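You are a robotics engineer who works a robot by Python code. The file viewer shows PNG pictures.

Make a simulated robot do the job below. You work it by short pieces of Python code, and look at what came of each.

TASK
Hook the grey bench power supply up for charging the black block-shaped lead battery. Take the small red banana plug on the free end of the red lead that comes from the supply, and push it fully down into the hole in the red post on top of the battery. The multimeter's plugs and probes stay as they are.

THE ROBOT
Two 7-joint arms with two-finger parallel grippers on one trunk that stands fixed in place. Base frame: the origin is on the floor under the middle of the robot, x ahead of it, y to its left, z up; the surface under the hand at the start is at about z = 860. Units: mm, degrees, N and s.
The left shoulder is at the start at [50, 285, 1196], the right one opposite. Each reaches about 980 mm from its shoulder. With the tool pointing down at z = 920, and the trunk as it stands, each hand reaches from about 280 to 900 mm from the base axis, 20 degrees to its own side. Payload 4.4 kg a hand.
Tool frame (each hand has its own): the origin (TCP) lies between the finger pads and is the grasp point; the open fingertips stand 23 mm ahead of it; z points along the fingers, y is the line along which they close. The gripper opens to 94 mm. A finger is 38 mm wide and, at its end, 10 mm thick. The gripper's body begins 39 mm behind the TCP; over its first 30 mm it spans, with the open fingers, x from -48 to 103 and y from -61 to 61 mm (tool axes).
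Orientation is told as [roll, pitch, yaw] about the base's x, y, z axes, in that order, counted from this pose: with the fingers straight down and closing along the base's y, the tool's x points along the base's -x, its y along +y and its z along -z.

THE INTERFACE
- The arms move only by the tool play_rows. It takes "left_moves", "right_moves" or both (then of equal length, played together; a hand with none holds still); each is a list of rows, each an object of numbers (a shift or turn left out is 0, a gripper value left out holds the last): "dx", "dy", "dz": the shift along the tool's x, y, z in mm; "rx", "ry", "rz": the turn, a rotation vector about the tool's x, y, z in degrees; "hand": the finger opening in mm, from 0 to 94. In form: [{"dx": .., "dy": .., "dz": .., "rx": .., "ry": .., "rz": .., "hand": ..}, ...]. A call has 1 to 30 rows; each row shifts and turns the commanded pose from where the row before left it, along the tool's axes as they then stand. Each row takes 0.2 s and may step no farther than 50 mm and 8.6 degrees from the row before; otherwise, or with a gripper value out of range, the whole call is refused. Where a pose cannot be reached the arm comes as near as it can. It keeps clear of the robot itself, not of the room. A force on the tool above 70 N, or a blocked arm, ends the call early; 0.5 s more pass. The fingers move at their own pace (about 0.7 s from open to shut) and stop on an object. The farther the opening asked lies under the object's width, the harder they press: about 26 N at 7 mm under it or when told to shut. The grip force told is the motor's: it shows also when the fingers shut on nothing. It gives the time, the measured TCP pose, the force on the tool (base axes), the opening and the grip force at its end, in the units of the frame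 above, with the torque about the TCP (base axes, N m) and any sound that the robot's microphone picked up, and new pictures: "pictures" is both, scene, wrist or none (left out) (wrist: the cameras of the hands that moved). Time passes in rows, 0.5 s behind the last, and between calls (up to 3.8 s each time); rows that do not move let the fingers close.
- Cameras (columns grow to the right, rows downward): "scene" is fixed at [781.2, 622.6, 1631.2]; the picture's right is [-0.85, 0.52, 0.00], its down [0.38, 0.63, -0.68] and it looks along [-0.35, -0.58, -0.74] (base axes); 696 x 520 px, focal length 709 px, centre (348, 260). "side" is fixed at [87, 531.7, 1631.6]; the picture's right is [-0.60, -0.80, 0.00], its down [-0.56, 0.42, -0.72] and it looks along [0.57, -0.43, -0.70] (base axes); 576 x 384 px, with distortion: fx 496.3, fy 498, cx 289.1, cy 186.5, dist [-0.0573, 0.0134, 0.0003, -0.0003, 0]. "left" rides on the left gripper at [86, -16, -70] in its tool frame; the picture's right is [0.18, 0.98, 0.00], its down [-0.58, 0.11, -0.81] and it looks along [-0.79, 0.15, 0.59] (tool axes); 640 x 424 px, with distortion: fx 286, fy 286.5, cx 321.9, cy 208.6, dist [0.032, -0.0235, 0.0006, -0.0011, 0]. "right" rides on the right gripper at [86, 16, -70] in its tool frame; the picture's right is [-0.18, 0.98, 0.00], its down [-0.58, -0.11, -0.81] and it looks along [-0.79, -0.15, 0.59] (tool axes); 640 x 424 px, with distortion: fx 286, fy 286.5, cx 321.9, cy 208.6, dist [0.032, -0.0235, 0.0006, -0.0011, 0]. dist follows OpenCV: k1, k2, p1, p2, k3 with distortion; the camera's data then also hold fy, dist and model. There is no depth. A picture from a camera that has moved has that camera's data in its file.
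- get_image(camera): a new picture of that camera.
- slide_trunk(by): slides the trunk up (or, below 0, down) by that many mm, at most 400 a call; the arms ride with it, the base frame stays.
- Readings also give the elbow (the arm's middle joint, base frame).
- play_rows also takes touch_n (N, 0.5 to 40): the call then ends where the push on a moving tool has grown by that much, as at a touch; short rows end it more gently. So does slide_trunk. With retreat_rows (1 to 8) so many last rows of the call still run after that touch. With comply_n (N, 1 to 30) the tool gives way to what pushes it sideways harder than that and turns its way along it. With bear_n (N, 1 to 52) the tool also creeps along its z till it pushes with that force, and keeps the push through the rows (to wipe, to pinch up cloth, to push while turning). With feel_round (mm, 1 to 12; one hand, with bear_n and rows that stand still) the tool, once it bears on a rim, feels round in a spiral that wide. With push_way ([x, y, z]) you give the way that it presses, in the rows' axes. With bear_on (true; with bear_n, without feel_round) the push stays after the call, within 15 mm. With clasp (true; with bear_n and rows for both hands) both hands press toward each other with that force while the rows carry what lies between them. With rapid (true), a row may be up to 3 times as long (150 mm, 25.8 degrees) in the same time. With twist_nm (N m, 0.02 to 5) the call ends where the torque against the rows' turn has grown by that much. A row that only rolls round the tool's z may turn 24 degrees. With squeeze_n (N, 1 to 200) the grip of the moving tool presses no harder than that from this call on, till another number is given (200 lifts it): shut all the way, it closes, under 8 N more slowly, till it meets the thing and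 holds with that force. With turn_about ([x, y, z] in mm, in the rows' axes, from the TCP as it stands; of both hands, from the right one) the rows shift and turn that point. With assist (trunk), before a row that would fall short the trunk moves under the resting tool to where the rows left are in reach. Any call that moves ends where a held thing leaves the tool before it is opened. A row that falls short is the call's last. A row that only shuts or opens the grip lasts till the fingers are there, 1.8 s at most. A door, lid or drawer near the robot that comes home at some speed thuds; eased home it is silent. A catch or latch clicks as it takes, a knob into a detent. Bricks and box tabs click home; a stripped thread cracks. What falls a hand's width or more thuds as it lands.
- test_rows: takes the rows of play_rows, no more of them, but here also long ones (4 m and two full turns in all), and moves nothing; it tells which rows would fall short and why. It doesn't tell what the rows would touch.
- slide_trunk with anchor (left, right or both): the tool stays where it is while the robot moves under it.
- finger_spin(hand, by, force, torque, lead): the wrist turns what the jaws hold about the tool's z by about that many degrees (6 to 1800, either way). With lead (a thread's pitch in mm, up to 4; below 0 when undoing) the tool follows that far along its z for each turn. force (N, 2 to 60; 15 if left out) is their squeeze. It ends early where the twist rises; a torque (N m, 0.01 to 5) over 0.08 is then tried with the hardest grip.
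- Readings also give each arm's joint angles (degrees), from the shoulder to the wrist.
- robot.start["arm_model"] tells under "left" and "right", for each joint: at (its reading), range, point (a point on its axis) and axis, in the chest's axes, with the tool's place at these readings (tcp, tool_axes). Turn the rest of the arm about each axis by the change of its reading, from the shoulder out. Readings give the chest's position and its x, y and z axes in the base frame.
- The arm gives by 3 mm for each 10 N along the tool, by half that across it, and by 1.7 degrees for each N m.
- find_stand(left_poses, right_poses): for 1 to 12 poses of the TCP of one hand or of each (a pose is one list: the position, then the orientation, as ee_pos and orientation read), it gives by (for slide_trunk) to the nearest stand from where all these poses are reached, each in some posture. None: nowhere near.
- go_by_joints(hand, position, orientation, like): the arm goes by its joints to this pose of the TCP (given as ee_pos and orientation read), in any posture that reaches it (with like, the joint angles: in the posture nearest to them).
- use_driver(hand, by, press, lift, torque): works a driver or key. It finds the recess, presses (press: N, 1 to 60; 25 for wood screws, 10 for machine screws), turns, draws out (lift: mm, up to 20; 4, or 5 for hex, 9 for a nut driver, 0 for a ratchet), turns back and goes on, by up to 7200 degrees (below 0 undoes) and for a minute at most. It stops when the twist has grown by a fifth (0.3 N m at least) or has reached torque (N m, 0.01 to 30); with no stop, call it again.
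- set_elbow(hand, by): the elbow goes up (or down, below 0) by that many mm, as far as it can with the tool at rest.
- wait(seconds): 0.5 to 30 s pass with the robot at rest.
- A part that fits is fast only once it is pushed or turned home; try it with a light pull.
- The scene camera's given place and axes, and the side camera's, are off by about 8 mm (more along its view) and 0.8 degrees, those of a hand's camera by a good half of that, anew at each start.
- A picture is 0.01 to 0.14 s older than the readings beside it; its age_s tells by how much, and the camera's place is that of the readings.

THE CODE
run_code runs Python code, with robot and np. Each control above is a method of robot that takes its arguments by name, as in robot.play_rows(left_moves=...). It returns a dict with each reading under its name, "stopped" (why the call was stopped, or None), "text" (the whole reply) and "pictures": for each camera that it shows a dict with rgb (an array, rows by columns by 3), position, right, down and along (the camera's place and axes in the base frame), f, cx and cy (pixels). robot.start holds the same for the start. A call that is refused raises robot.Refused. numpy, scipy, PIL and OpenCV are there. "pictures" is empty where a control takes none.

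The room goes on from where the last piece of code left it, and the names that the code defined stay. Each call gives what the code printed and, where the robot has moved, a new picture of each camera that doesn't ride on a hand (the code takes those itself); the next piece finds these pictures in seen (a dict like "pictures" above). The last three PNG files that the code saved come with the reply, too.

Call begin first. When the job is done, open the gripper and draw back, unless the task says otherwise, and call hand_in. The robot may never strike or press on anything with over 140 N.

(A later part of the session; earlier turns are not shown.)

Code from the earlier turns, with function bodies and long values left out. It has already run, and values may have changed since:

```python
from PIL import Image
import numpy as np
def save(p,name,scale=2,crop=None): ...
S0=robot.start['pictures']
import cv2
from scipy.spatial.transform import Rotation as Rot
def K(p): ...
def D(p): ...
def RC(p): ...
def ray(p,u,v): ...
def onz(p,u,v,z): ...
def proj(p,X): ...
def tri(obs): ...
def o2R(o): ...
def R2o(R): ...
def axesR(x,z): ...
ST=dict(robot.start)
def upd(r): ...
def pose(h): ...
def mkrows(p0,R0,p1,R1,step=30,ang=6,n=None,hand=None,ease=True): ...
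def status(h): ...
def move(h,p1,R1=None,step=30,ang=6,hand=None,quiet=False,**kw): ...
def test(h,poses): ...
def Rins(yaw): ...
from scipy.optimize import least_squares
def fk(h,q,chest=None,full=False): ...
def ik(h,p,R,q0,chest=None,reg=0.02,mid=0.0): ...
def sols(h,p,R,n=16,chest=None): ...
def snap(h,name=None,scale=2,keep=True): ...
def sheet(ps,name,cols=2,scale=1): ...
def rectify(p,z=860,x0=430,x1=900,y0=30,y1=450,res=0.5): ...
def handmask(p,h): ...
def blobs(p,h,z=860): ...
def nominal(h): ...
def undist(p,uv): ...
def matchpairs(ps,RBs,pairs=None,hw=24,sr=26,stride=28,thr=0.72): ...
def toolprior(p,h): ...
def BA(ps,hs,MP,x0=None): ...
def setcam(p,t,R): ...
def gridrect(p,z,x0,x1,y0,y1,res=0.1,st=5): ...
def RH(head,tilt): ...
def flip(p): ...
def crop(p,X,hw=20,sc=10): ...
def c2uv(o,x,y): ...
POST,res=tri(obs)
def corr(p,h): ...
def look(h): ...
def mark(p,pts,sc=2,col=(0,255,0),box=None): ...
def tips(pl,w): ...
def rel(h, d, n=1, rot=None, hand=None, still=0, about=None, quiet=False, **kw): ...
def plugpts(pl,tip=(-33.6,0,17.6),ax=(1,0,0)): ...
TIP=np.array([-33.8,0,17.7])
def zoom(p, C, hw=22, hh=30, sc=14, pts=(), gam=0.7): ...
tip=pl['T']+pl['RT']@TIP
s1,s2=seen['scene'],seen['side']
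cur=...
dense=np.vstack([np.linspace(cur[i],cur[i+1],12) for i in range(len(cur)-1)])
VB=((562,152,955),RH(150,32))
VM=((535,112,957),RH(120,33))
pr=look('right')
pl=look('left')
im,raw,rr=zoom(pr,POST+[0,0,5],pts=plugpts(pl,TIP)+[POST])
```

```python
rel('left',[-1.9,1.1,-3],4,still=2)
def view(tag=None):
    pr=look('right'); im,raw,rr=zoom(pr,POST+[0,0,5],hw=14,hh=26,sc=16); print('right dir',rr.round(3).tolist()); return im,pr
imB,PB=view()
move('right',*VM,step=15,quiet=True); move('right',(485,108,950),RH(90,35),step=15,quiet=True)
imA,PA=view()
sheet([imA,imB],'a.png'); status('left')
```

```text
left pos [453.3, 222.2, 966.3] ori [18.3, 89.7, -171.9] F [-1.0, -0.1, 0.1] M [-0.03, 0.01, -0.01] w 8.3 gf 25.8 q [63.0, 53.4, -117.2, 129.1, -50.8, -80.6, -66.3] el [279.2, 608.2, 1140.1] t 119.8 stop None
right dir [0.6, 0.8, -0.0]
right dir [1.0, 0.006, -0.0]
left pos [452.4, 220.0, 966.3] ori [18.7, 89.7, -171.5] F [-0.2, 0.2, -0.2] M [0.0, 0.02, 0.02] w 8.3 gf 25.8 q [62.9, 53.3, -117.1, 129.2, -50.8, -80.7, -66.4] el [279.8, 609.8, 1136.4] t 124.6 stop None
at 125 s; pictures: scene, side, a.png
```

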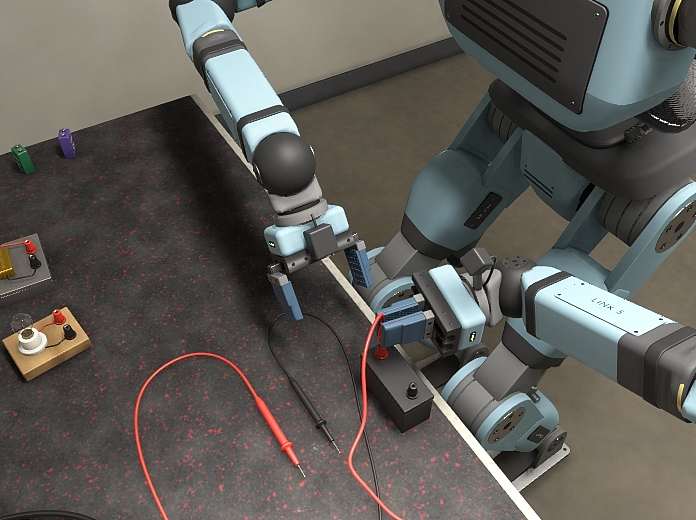

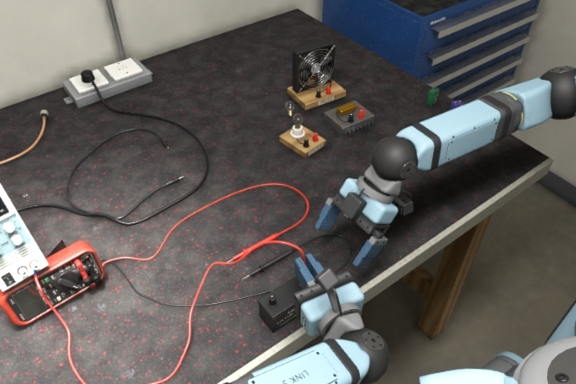

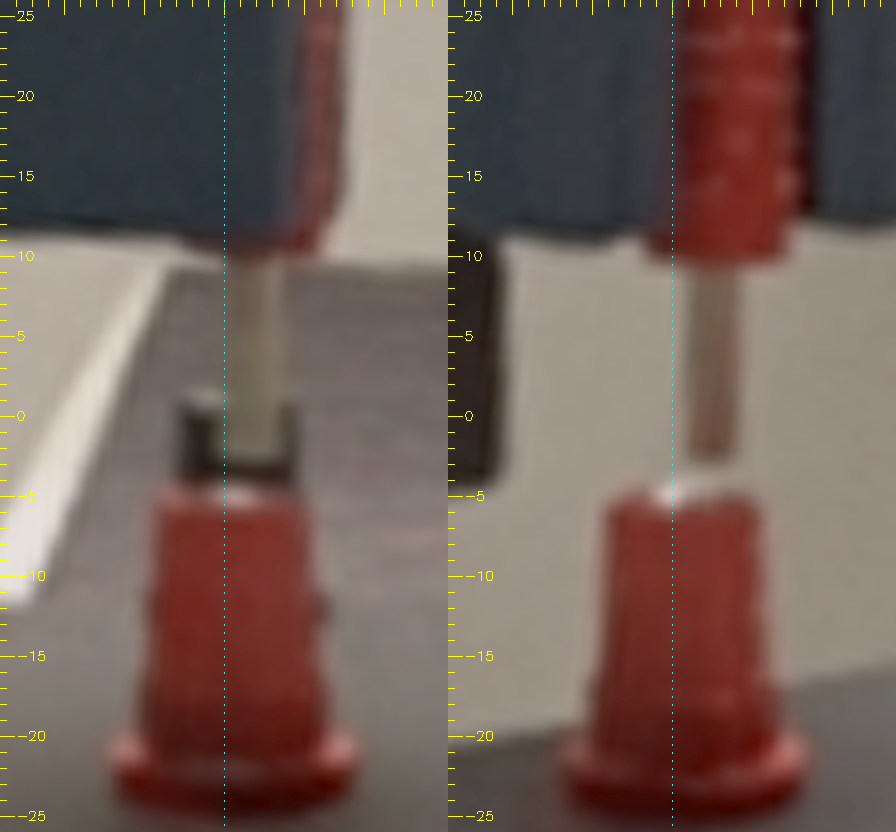

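```python
REF=look('left')
def redimg(p):
    f=p['rgb'].astype('f4'); g=(f[...,0]-0.5*(f[...,1]+f[...,2]))*2.0+ (f.mean(2)-cv2.GaussianBlur(f.mean(2),(0,0),4))*1.5+60
    return np.clip(cv2.GaussianBlur(g,(0,0),0.7),0,255).astype('u1')
m=np.zeros((424,640),'u1')
cv2.fillPoly(m,[np.array([[0,100],[60,60],[130,50],[380,50],[400,110],[395,120],[280,112],[270,215],[150,215],[110,325],[0,345]])],255)
f=REF['rgb'].astype(int); bad=((f[...,0]>140)&(f[...,0]-f[...,1]>85)).astype('u1'); bad=cv2.morphologyEx(bad,cv2.MORPH_OPEN,np.ones((2,2)))
n,lab,stt,_=cv2.connectedComponentsWithStats(bad); big=np.isin(lab,[i for i in range(1,n) if stt[i,4]>80]).astype('u1')
m[cv2.dilate(big,np.ones((25,25)))>0]=0
G0=redimg(REF); FP=cv2.goodFeaturesToTrack(G0,250,0.02,6,mask=m)[:,0]
FX=np.array([onz(REF,u,v,860) for u,v in FP])
tip0=REF['T']+REF['RT']@TIP; TIPC=RC(REF).T@(tip0-REF['position'])
def track(p=None):
    if p is None: p=look('left')
    g=proj(p,FX).astype('f4')
    q,ok,err=cv2.calcOpticalFlowPyrLK(G0,redimg(p),FP.reshape(-1,1,2),g.reshape(-1,1,2).copy(),winSize=(15,15),maxLevel=1,flags=cv2.OPTFLOW_USE_INITIAL_FLOW)
    ok=ok.ravel()>0; xn=undist(p,q[ok,0]); X=FX[ok]; R0=RC(p)
    def f(x):
        R=Rot.from_rotvec(np.radians(x[3:])).as_matrix()@R0; c=(X-p['position']-x[:3])@R
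        return ((c[:,:2]/c[:,2:]-xn)*286).ravel()
    s=least_squares(f,np.zeros(6),loss='cauchy',f_scale=0.3); x=s.x
    R=Rot.from_rotvec(np.radians(x[3:])).as_matrix()@R0
    tip=p['position']+x[:3]+R@TIPC
    print('tracked tip',tip.round(2).tolist(),'read tip',(p['T']+p['RT']@TIP).round(2).tolist(),'med res %.2f'%np.median(np.abs(s.fun)),'n',ok.sum())
    return tip
im=REF['rgb'].copy()
for u,v in FP: cv2.circle(im,(int(u),int(v)),1,(0,255,0),-1)
sheet([im],'b.png',1,2)
tA=track(); imA,PA=view()
move('right',*VM,step=15,quiet=True); move('right',*VB,step=15,quiet=True)
tB=track(); imB,PB=view(); tB=track()
sheet([imA,imB],'a.png')
```

```text
tracked tip [470.38, 217.13, 933.19] read tip [470.37, 217.13, 933.18] med res 0.03 n 250
right dir [1.0, 0.006, -0.0]
tracked tip [470.38, 217.13, 933.2] read tip [470.37, 217.19, 933.23] med res 0.03 n 250
right dir [0.603, 0.798, -0.0]
tracked tip [470.39, 217.18, 933.16] read tip [470.36, 217.16, 933.18] med res 0.04 n 250
at 131 s; pictures: scene, side, b.png, a.png
```

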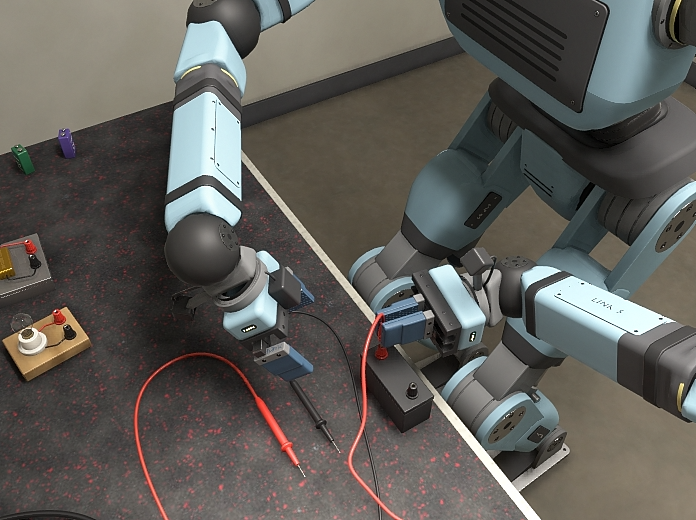

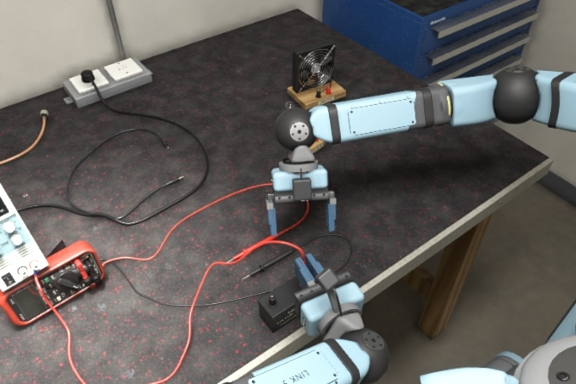

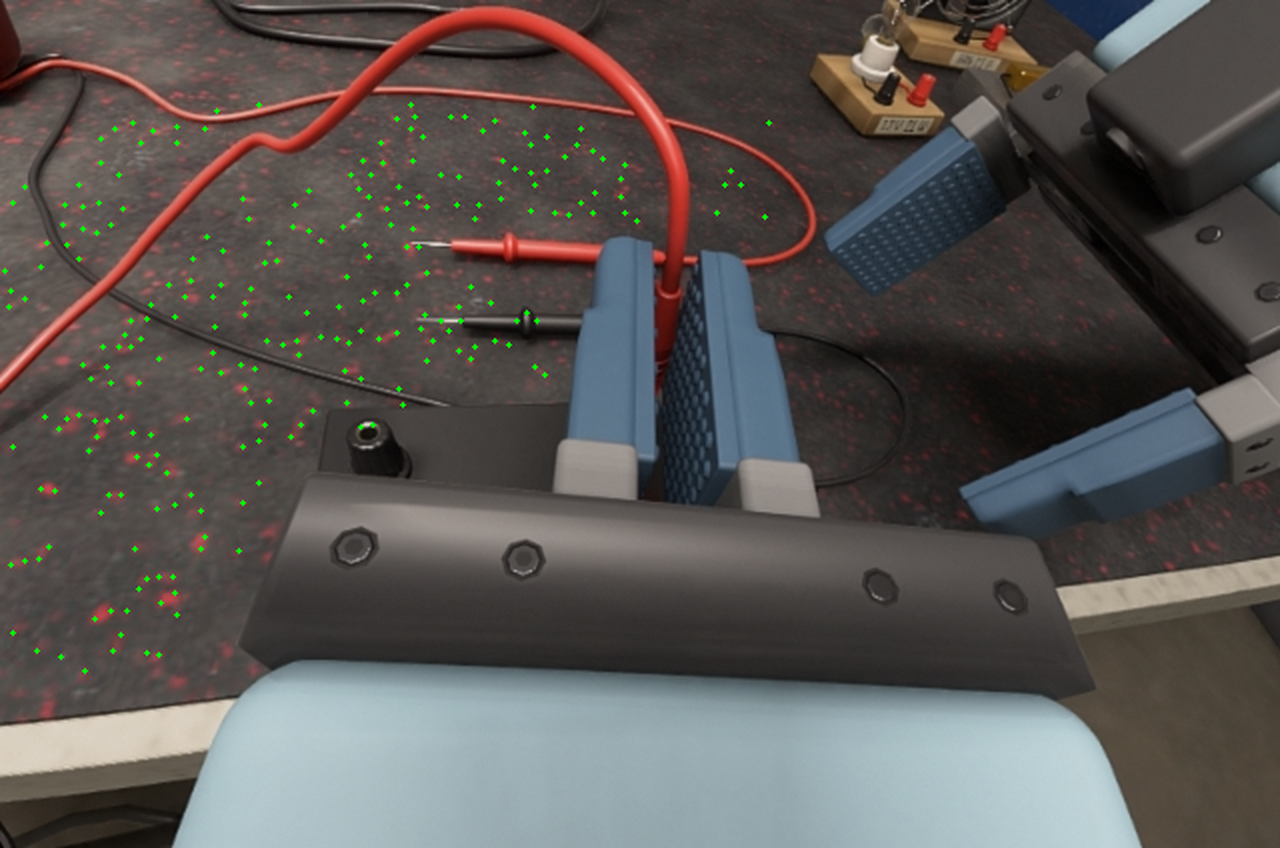

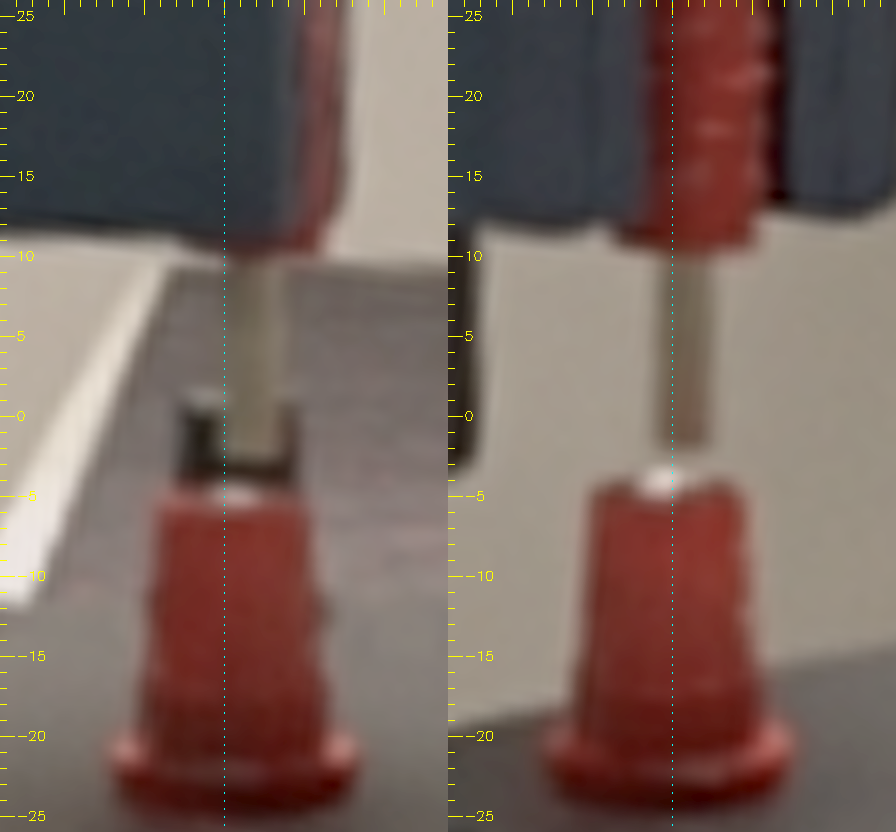

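```python
GOAL=np.array([469.38,216.8,932.6])
t=tB
for k in range(6):
    e=GOAL-t
    if np.linalg.norm(e[:2])<0.25 and abs(e[2])<0.8: break
    e[2]*=0.5
    rel('left',e*0.7,2,still=4,quiet=True); t=track(); print('   err',(t-GOAL).round(2).tolist(),ST['chest position'])
imB,PB=view(); t=track(); sheet([imB],'a.png',1); status('left')
```

```text
tracked tip [469.17, 217.26, 933.01] read tip [469.45, 217.96, 932.42] med res 0.04 n 250
   err [-0.21, 0.46, 0.41] [0.4, 0.1, 1270.1]
tracked tip [469.16, 217.27, 932.99] read tip [469.44, 217.95, 932.42] med res 0.04 n 250
   err [-0.22, 0.47, 0.39] [0.4, 0.1, 1270.1]
tracked tip [469.51, 215.88, 933.0] read tip [469.85, 217.14, 932.39] med res 0.04 n 250
   err [0.13, -0.92, 0.4] [0.4, 0.1, 1270.1]
tracked tip [470.06, 216.74, 932.99] read tip [469.71, 217.67, 932.53] med res 0.04 n 250
   err [0.68, -0.06, 0.39] [0.4, 0.1, 1270.1]
tracked tip [469.16, 217.28, 933.94] read tip [469.01, 217.92, 933.78] med res 0.03 n 250
   err [-0.22, 0.48, 1.34] [0.4, 0.1, 1270.1]
tracked tip [468.65, 216.39, 932.95] read tip [468.71, 217.43, 932.6] med res 0.06 n 250
   err [-0.73, -0.41, 0.35] [0.4, 0.1, 1270.1]
right dir [0.603, 0.797, -0.0]
tracked tip [468.65, 216.39, 932.97] read tip [468.74, 217.43, 932.56] med res 0.05 n 250
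left pos [450.8, 220.6, 965.8] ori [18.5, 89.8, -171.7] F [0.1, -0.7, 0.0] M [-0.03, -0.01, -0.03] w 8.3 gf 25.8 q [62.4, 53.2, -117.1, 129.0, -51.1, -80.9, -66.4] el [285.0, 610.4, 1139.0] t 143.2 stop None
at 143 s; pictures: scene, side, a.png
```

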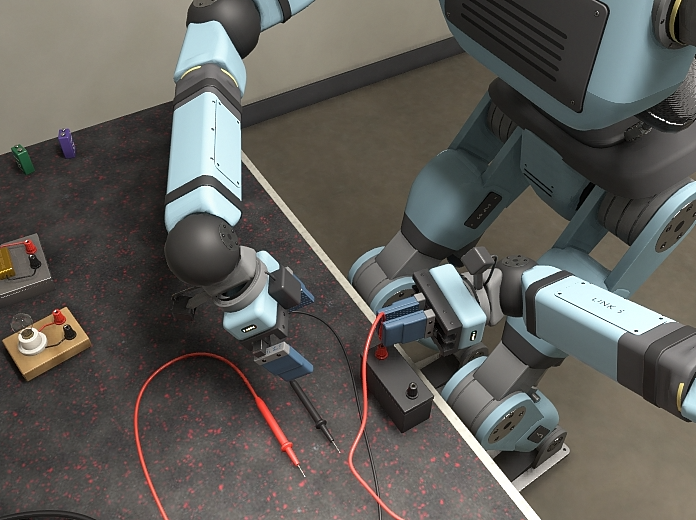

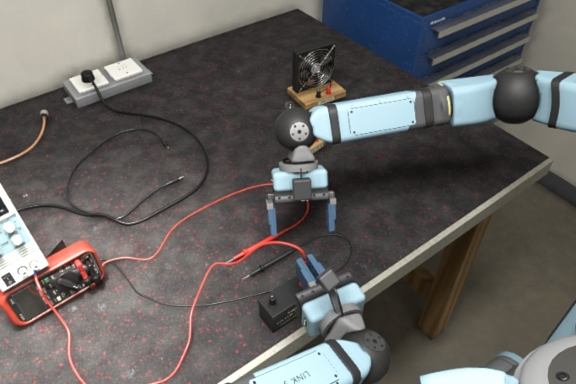

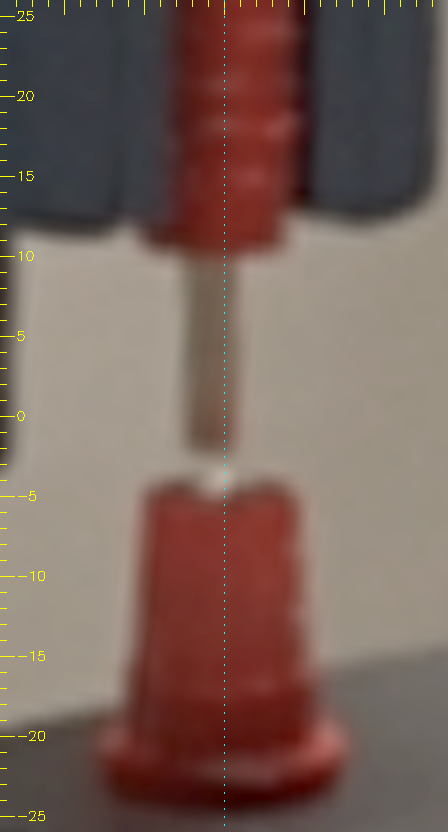

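```python
def stepdown(d):
    r=rel('left',d,2,still=4,quiet=True); t=track(); F=np.array(r.get('left_mean force',ST['left_contact_force']))
    print('   err',(t-GOAL)[:2].round(2).tolist(),'depth %.1f'%(931.1-t[2]),'F',F,'M',ST['left_moment'],'w',ST['left_grip_width'],r['stopped'],[ (k,v) for k,v in r.items() if 'sound' in k or 'hear' in k]); return t,F
for k in range(6):
    e=GOAL-t
    t,F=stepdown([e[0]*0.35,e[1]*0.35,-1.0])
    if F[2]>3.5 or t[2]<928: break
imB,PB=view(); sheet([imB],'a.png',1); status('left')
```

```text
tracked tip [467.77, 216.9, 931.91] read tip [467.9, 217.35, 931.87] med res 0.05 n 250
   err [-1.61, 0.1] depth -0.8 F [-0.3  0.2 -0.2] M [-0.01, 0.0, -0.02] w 8.3 None []
tracked tip [469.28, 217.22, 930.66] read tip [469.59, 216.82, 930.18] med res 0.04 n 250
   err [-0.1, 0.42] depth 0.4 F [-0.1  0.1 -0. ] M [0.0, 0.01, 0.02] w 8.3 None []
tracked tip [469.46, 216.74, 929.15] read tip [469.66, 217.3, 928.51] med res 0.04 n 249
   err [0.08, -0.06] depth 1.9 F [-1.2 -0.5  0.7] M [-0.03, 0.01, -0.03] w 8.3 None []
tracked tip [469.56, 216.62, 928.39] read tip [469.64, 216.88, 929.05] med res 0.06 n 249
   err [0.18, -0.18] depth 2.7 F [-1.9  1.1  1.3] M [0.02, 0.04, 0.03] w 8.3 None []
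tracked tip [469.56, 216.83, 928.07] read tip [468.97, 216.83, 928.55] med res 0.05 n 249
   err [0.18, 0.03] depth 3.0 F [-1.3 -2.2  1.4] M [-0.09, 0.0, -0.05] w 8.3 None []
tracked tip [469.49, 216.76, 927.52] read tip [469.22, 217.54, 928.18] med res 0.05 n 249
   err [0.11, -0.04] depth 3.6 F [-0.4 -0.6  2.3] M [0.01, -0.03, 0.01] w 8.3 None []
right dir [0.604, 0.797, -0.0]
left pos [451.7, 220.5, 962.2] ori [26.9, 89.7, -163.3] F [-0.4, -0.4, 2.6] M [0.02, 0.01, -0.03] w 8.3 gf 26.1 q [61.9, 53.0, -117.0, 128.2, -51.7, -80.8, -65.9] el [278.9, 609.4, 1133.3] t 154.5 stop None
at 155 s; pictures: scene, side, a.png
```

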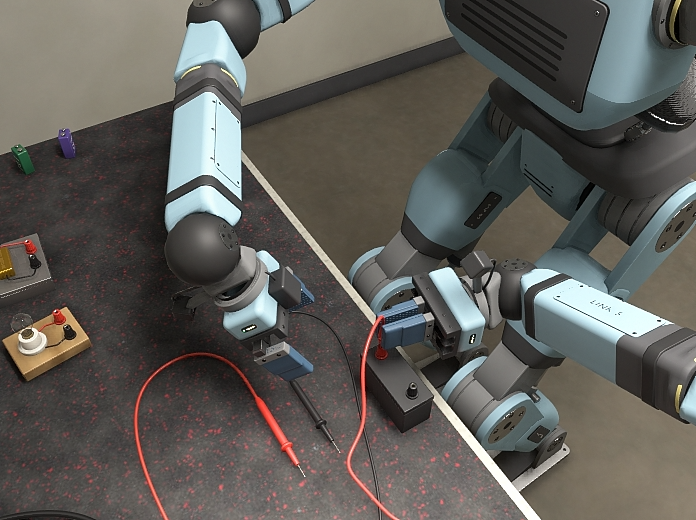

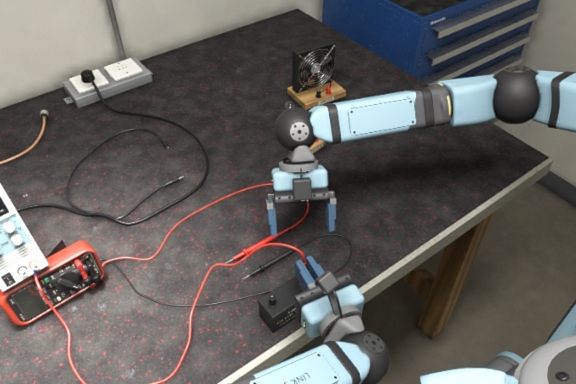

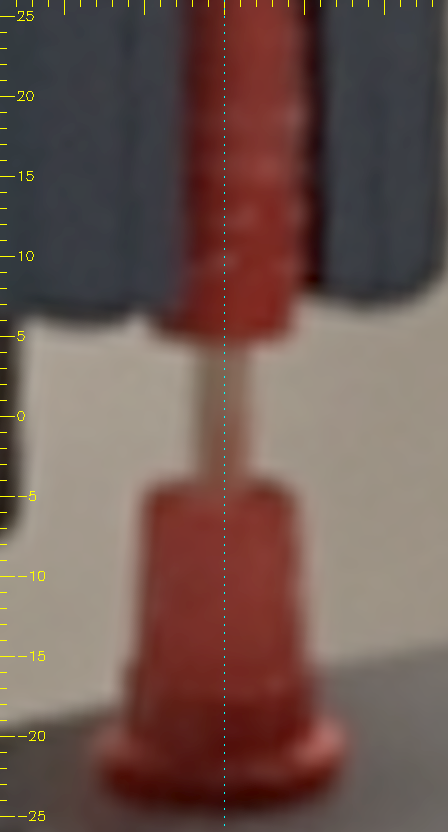

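```python
for k in range(12):
    lat=np.clip(F[:2]*0.07,-0.3,0.3)
    t,F=stepdown([lat[0],lat[1],-1.2])
    if F[2]>14 or 931.1-t[2]>12.3 or np.linalg.norm(F[:2])>6: break
imB,PB=view(); sheet([imB],'a.png',1); status('left'); save(look('left'),'b.png',1.5)
```

```text
tracked tip [469.54, 216.86, 927.23] read tip [469.13, 217.78, 927.74] med res 0.07 n 249
   err [0.16, 0.06] depth 3.9 F [-1.1 -2.3  2.6] M [-0.07, 0.0, -0.06] w 8.3 None []
tracked tip [469.53, 216.84, 924.76] read tip [470.35, 217.51, 924.79] med res 0.06 n 248
   err [0.15, 0.04] depth 6.3 F [-0.7 -2.1  3. ] M [-0.09, -0.03, -0.02] w 8.3 None []
tracked tip [469.57, 216.73, 924.55] read tip [470.16, 217.51, 924.42] med res 0.07 n 249
   err [0.19, -0.07] depth 6.6 F [-1.6  0.8  3.6] M [-0.01, -0.02, 0.01] w 8.3 None []
tracked tip [469.54, 216.73, 923.08] read tip [469.77, 217.14, 922.85] med res 0.06 n 249
   err [0.16, -0.07] depth 8.0 F [-0.1  0.4  6.8] M [-0.01, -0.13, 0.01] w 8.3 None []
tracked tip [469.59, 216.69, 922.56] read tip [469.81, 217.08, 922.35] med res 0.07 n 247
   err [0.21, -0.11] depth 8.5 F [-1.4  1.3  8.3] M [0.02, -0.12, 0.06] w 8.3 None []
tracked tip [469.59, 216.65, 920.41] read tip [469.62, 217.08, 919.42] med res 0.07 n 245
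   err [0.21, -0.15] depth 10.7 F [-1.1  1.1  7.1] M [0.01, -0.11, 0.01] w 8.3 None []
tracked tip [469.51, 216.63, 920.21] read tip [469.74, 216.65, 920.13] med res 0.07 n 245
   err [0.13, -0.17] depth 10.9 F [1.4 1.9 6.9] M [0.04, -0.13, 0.02] w 8.3 None []
tracked tip [469.51, 216.66, 919.17] read tip [469.24, 217.55, 918.67] med res 0.08 n 245
   err [0.13, -0.14] depth 11.9 F [0.7 0.1 6.7] M [-0.02, -0.15, 0.01] w 8.3 None [('heard', 'snap')]
tracked tip [469.5, 216.7, 917.97] read tip [470.03, 217.2, 918.16] med res 0.08 n 246
   err [0.12, -0.1] depth 13.1 F [ 0.6 -0.6  6.5] M [-0.02, -0.11, 0.01] w 8.3 None []
right dir [0.604, 0.797, -0.0]
left pos [452.7, 220.0, 952.2] ori [170.0, 89.7, -20.0] F [0.1, -0.3, 6.8] M [-0.03, -0.16, 0.0] w 8.3 gf 25.7 q [60.7, 52.4, -117.0, 126.9, -52.9, -81.1, -65.2] el [283.0, 607.1, 1129.4] t 171.2 stop None
at 172 s; pictures: scene, side, a.png, b.png
```

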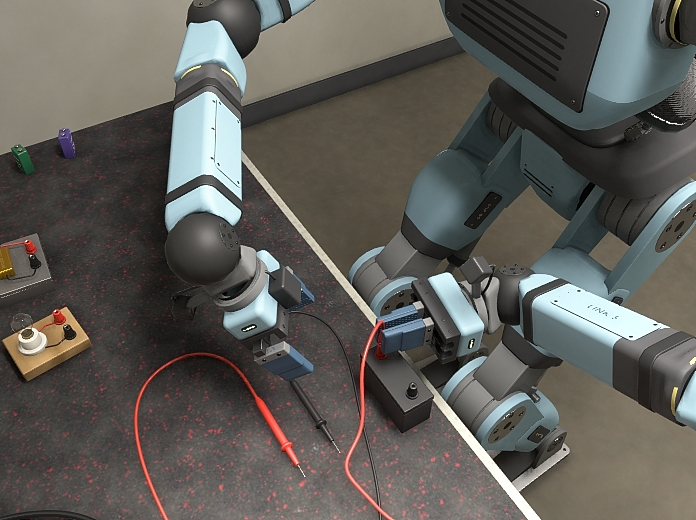

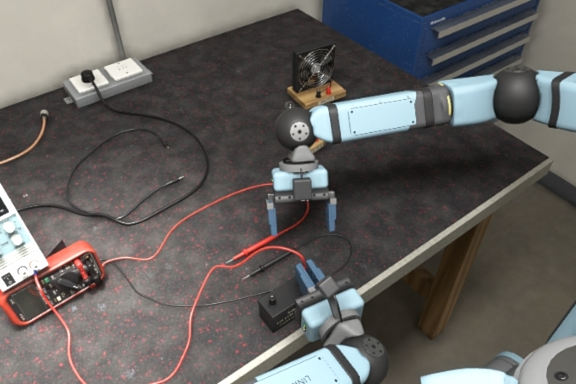

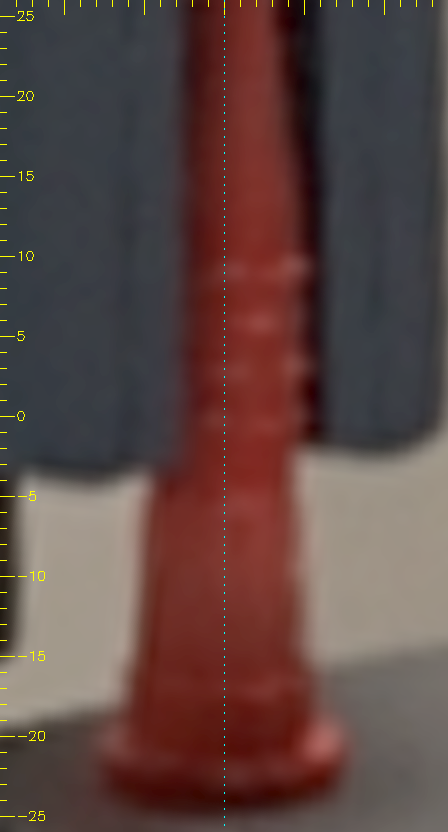

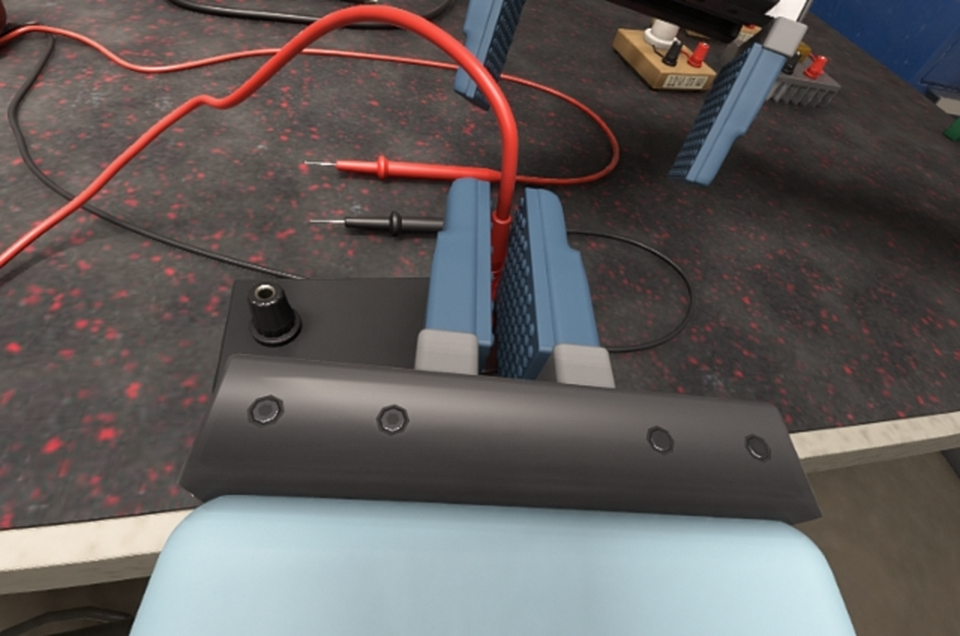

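```python
nn=0
for k in range(5):
    t,F=stepdown([0,0,-0.7]); nn+=1
    if F[2]>13: break
imB,PB=view(); sheet([imB],'a.png',1)
```

```text
tracked tip [469.56, 216.62, 917.83] read tip [470.02, 216.91, 917.85] med res 0.08 n 246
   err [0.18, -0.18] depth 13.3 F [-0.6  1.3 10.2] M [0.0, -0.13, 0.06] w 8.3 None []
tracked tip [469.53, 216.63, 917.79] read tip [470.04, 216.88, 917.82] med res 0.08 n 245
   err [0.15, -0.17] depth 13.3 F [0.5 0.5 9.5] M [-0.01, -0.2, 0.02] w 8.3 None []
tracked tip [469.57, 216.67, 917.8] read tip [469.98, 216.89, 917.57] med res 0.08 n 244
   err [0.19, -0.13] depth 13.3 F [-0.6 -0.9 12.4] M [-0.05, -0.2, -0.02] w 8.3 None []
tracked tip [469.61, 216.72, 917.72] read tip [469.99, 217.2, 918.37] med res 0.08 n 244
   err [0.23, -0.08] depth 13.4 F [-0.9 -0.8 14.1] M [-0.05, -0.22, -0.01] w 8.3 None []
right dir [0.603, 0.798, -0.0]
at 179 s; pictures: scene, side, a.png
```

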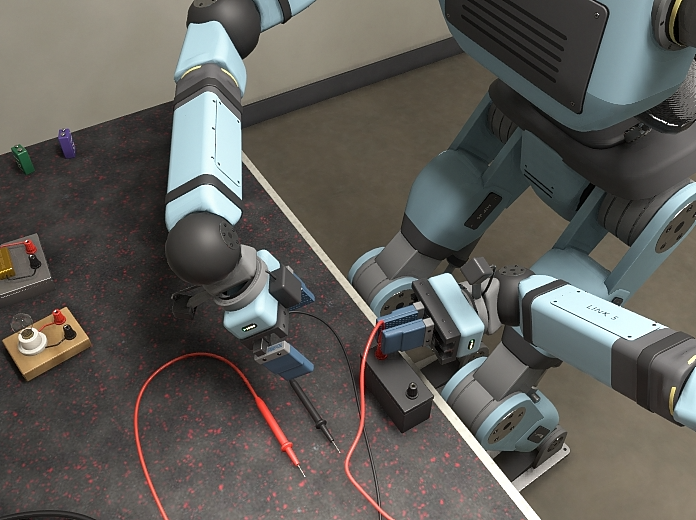

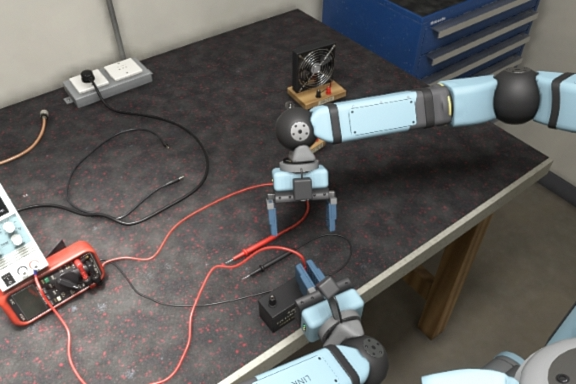

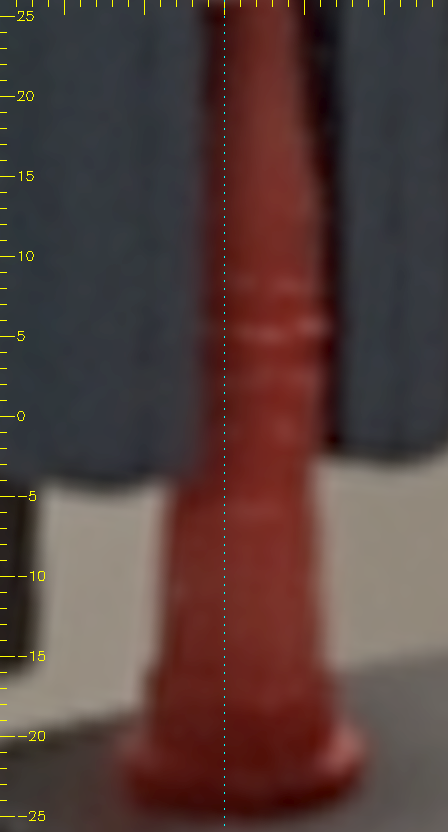

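```python
for k in range(4):
    t,F=stepdown([0,0,1.2])
    if F[2]<5: break
upd(robot.play_rows(left_moves=[{'hand':36}]*3)); status('left')
im1,_=view()
r=upd(robot.play_rows(left_moves=[{'dz':-2,'dx':0.5}]+[{'dz':-4,'dx':0.5}]*9+[{'dz':0}])); status('left')
im2,PB=view(); sheet([im1,im2],'a.png'); pl=look('left'); save(pl,'b.png',2); sheet([flip(PB)],'c.png',1,2)
```

```text
tracked tip [469.55, 216.68, 917.67] read tip [470.06, 216.89, 918.2] med res 0.09 n 245
   err [0.17, -0.12] depth 13.4 F [ 0.5  0.8 12.3] M [-0.04, -0.22, -0.02] w 8.3 None []
tracked tip [469.54, 216.66, 917.7] read tip [470.51, 217.2, 917.99] med res 0.08 n 245
   err [0.16, -0.14] depth 13.4 F [0.9 0.6 8.8] M [-0.04, -0.18, 0.0] w 8.3 None []
tracked tip [469.48, 216.7, 917.73] read tip [469.34, 217.28, 917.73] med res 0.08 n 246
   err [0.1, -0.1] depth 13.4 F [ 0.8 -0.4  3.3] M [-0.06, -0.1, 0.0] w 8.3 None []
left pos [451.0, 221.5, 950.5] ori [164.1, 89.9, -26.0] F [0.2, -0.2, -0.4] M [0.02, 0.02, 0.02] w 36.2 gf 0.1 q [61.8, 52.3, -118.1, 127.3, -52.5, -81.6, -65.0] el [282.3, 605.2, 1131.0] t 185.8 stop None
right dir [0.602, 0.799, -0.0]
left pos [414.1, 226.9, 955.5] ori [-59.5, 90.0, 110.3] F [-0.6, 0.3, 0.2] M [0.0, -0.01, -0.02] w 36.2 gf 0.1 q [59.3, 54.5, -119.4, 131.4, -56.2, -84.2, -66.8] el [267.7, 615.4, 1127.7] t 188.7 stop None
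right dir [0.602, 0.799, -0.0]
at 190 s; pictures: scene, side, a.png, b.png, c.png
```

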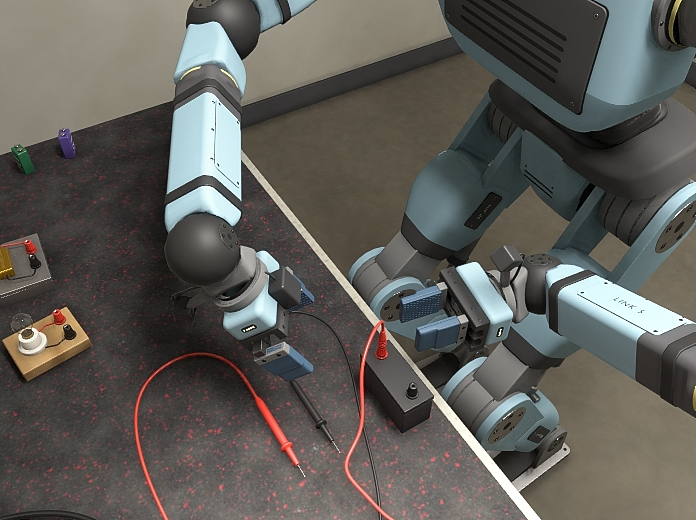

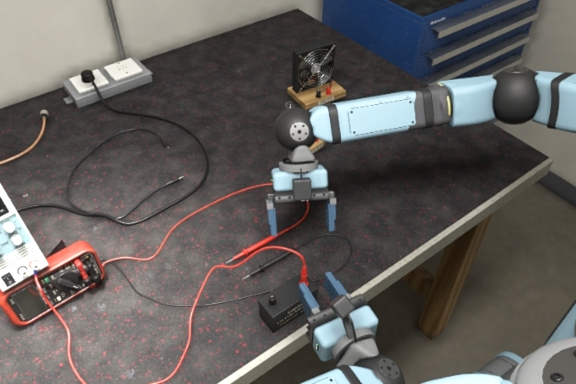

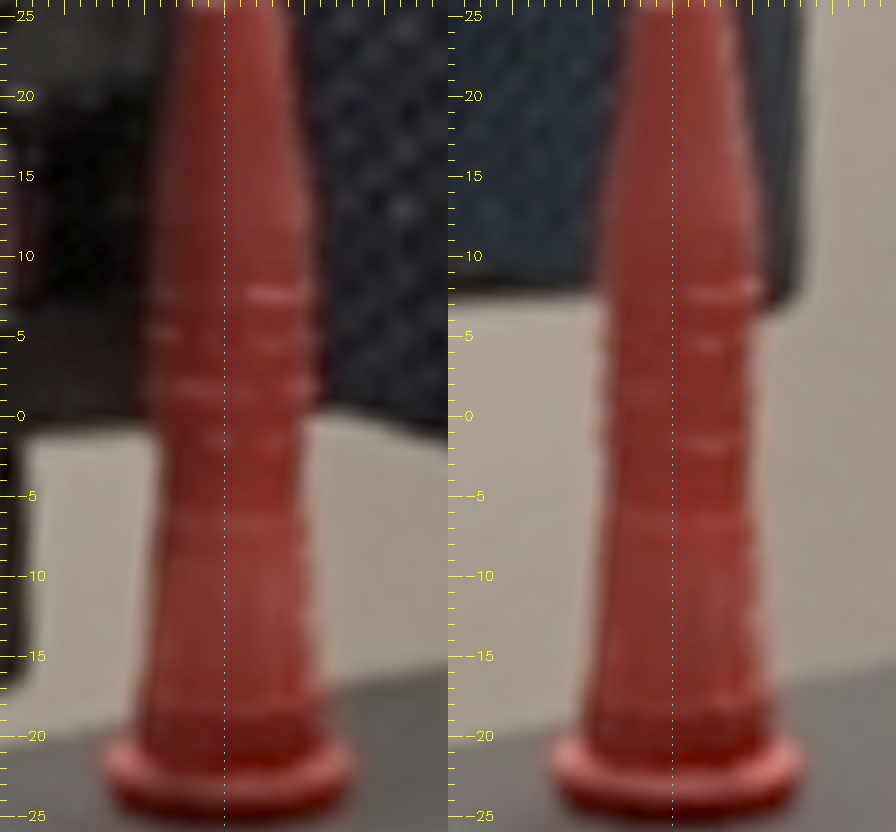

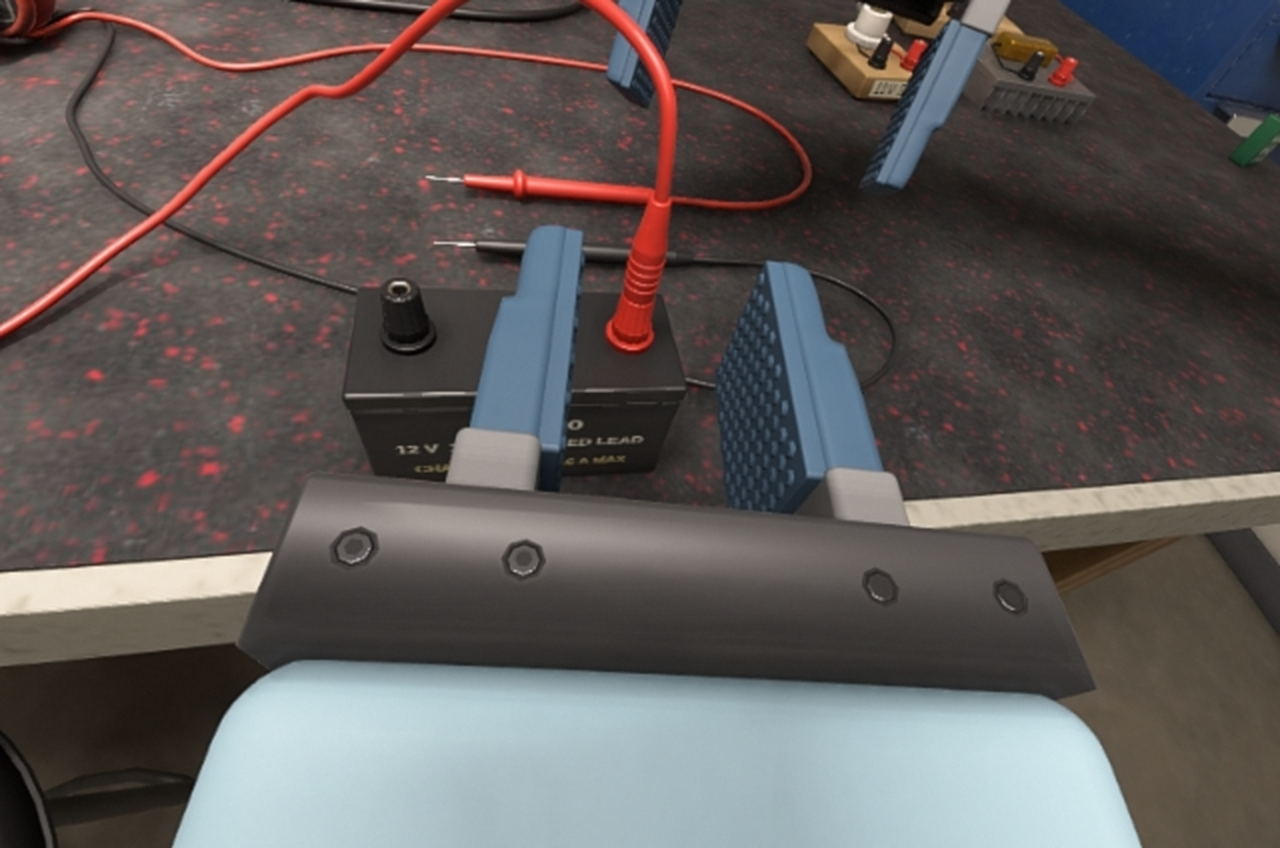

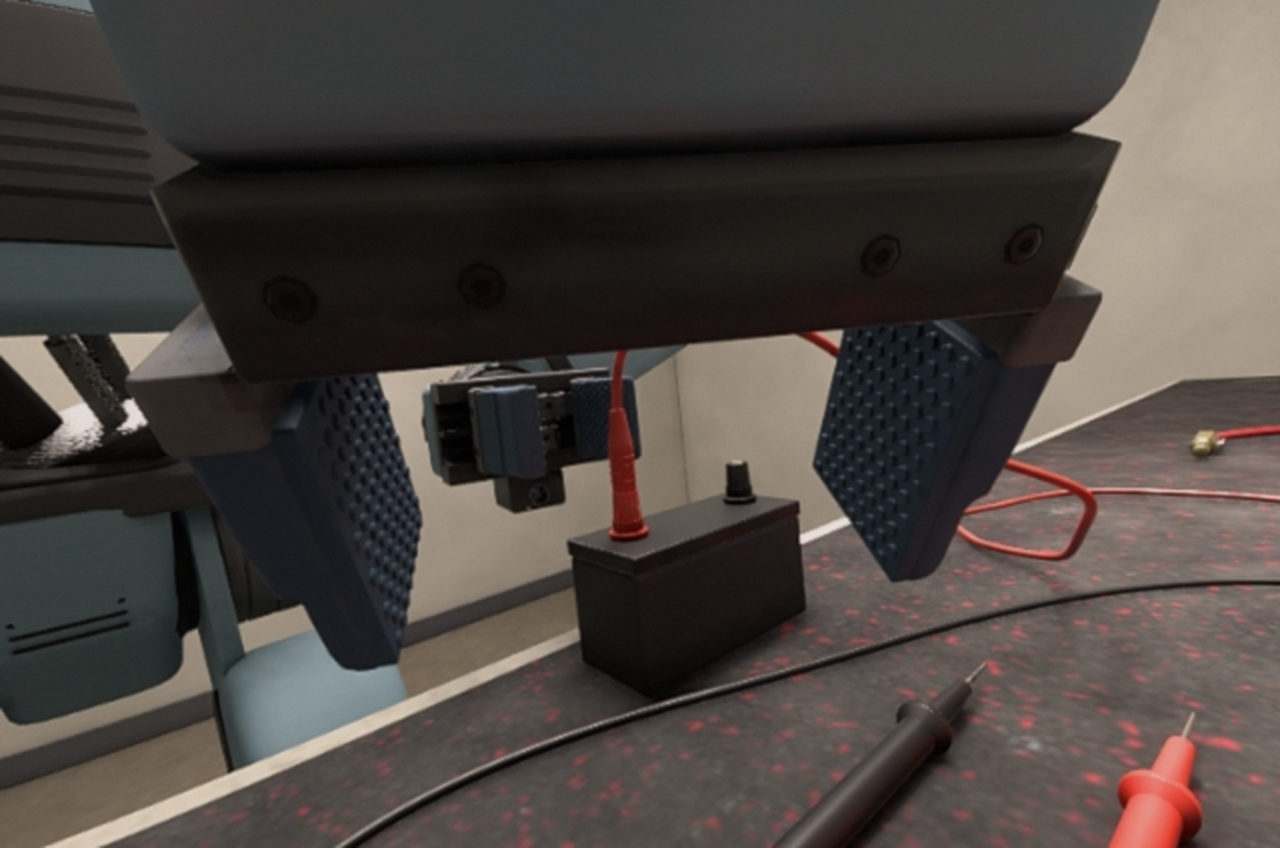

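```python
move('right',(560,70,975),RH(120,30),step=15); move('right',(520,10,985),RH(90,20),step=15)
upd(robot.slide_trunk(by=150)); 
upd(robot.play_rows(left_moves=[{'hand':94}]*2))
upd(robot.wait(seconds=5)); status('left'); status('right')
s1=robot.get_image(camera='scene')['pictures']['scene']; s2=robot.get_image(camera='side')['pictures']['side']
sheet([S0['scene']['rgb'][200:,:560],s1['rgb'][200:,:560]],'a.png',2,1.5)
pr=look('right'); pl=look('left')
sheet([zoom(pr,POST+[0,0,5],hw=20,hh=36,sc=10)[0],zoom(pl,POST+[0,0,5],hw=20,hh=36,sc=10)[0]],'b.png')
save(s2,'c.png',2.5)
```

```text
right pos [560.6, 70.1, 977.0] ori [-0.3, -29.9, 120.6] F [0.0, 0.3, -0.2] M [-0.01, -0.03, -0.01] w 93.7 gf 0.0 q [70.6, 13.9, -84.6, 83.4, 95.7, -70.2, -56.3] el [440.2, -365.2, 1133.8] t 191.5 stop None
right pos [518.6, 12.6, 984.9] ori [0.5, -19.9, 89.8] F [0.6, -0.6, 0.0] M [-0.04, 0.05, 0.02] w 93.7 gf 0.0 q [74.3, 23.2, -89.9, 102.4, 78.9, -67.6, -11.3] el [427.9, -431.6, 1161.0] t 193.6 stop None
left pos [414.7, 227.6, 1105.0] ori [162.3, 90.0, -27.7] F [1.1, -0.2, 0.3] M [-0.01, -0.01, -0.04] w 94.1 gf 0.0 q [59.8, 54.3, -120.1, 131.3, -56.2, -84.4, -66.4] el [271.4, 616.4, 1279.4] t 202.1 stop None
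right pos [520.6, 11.4, 1133.2] ori [0.4, -19.9, 89.8] F [-0.4, 0.7, 1.2] M [-0.03, 0.0, -0.01] w 93.7 gf 0.1 q [74.3, 23.3, -90.0, 102.4, 78.9, -67.5, -11.3] el [429.6, -434.2, 1311.2] t 202.1 stop None
at 203 s; pictures: scene, side, a.png, b.png, c.png
```

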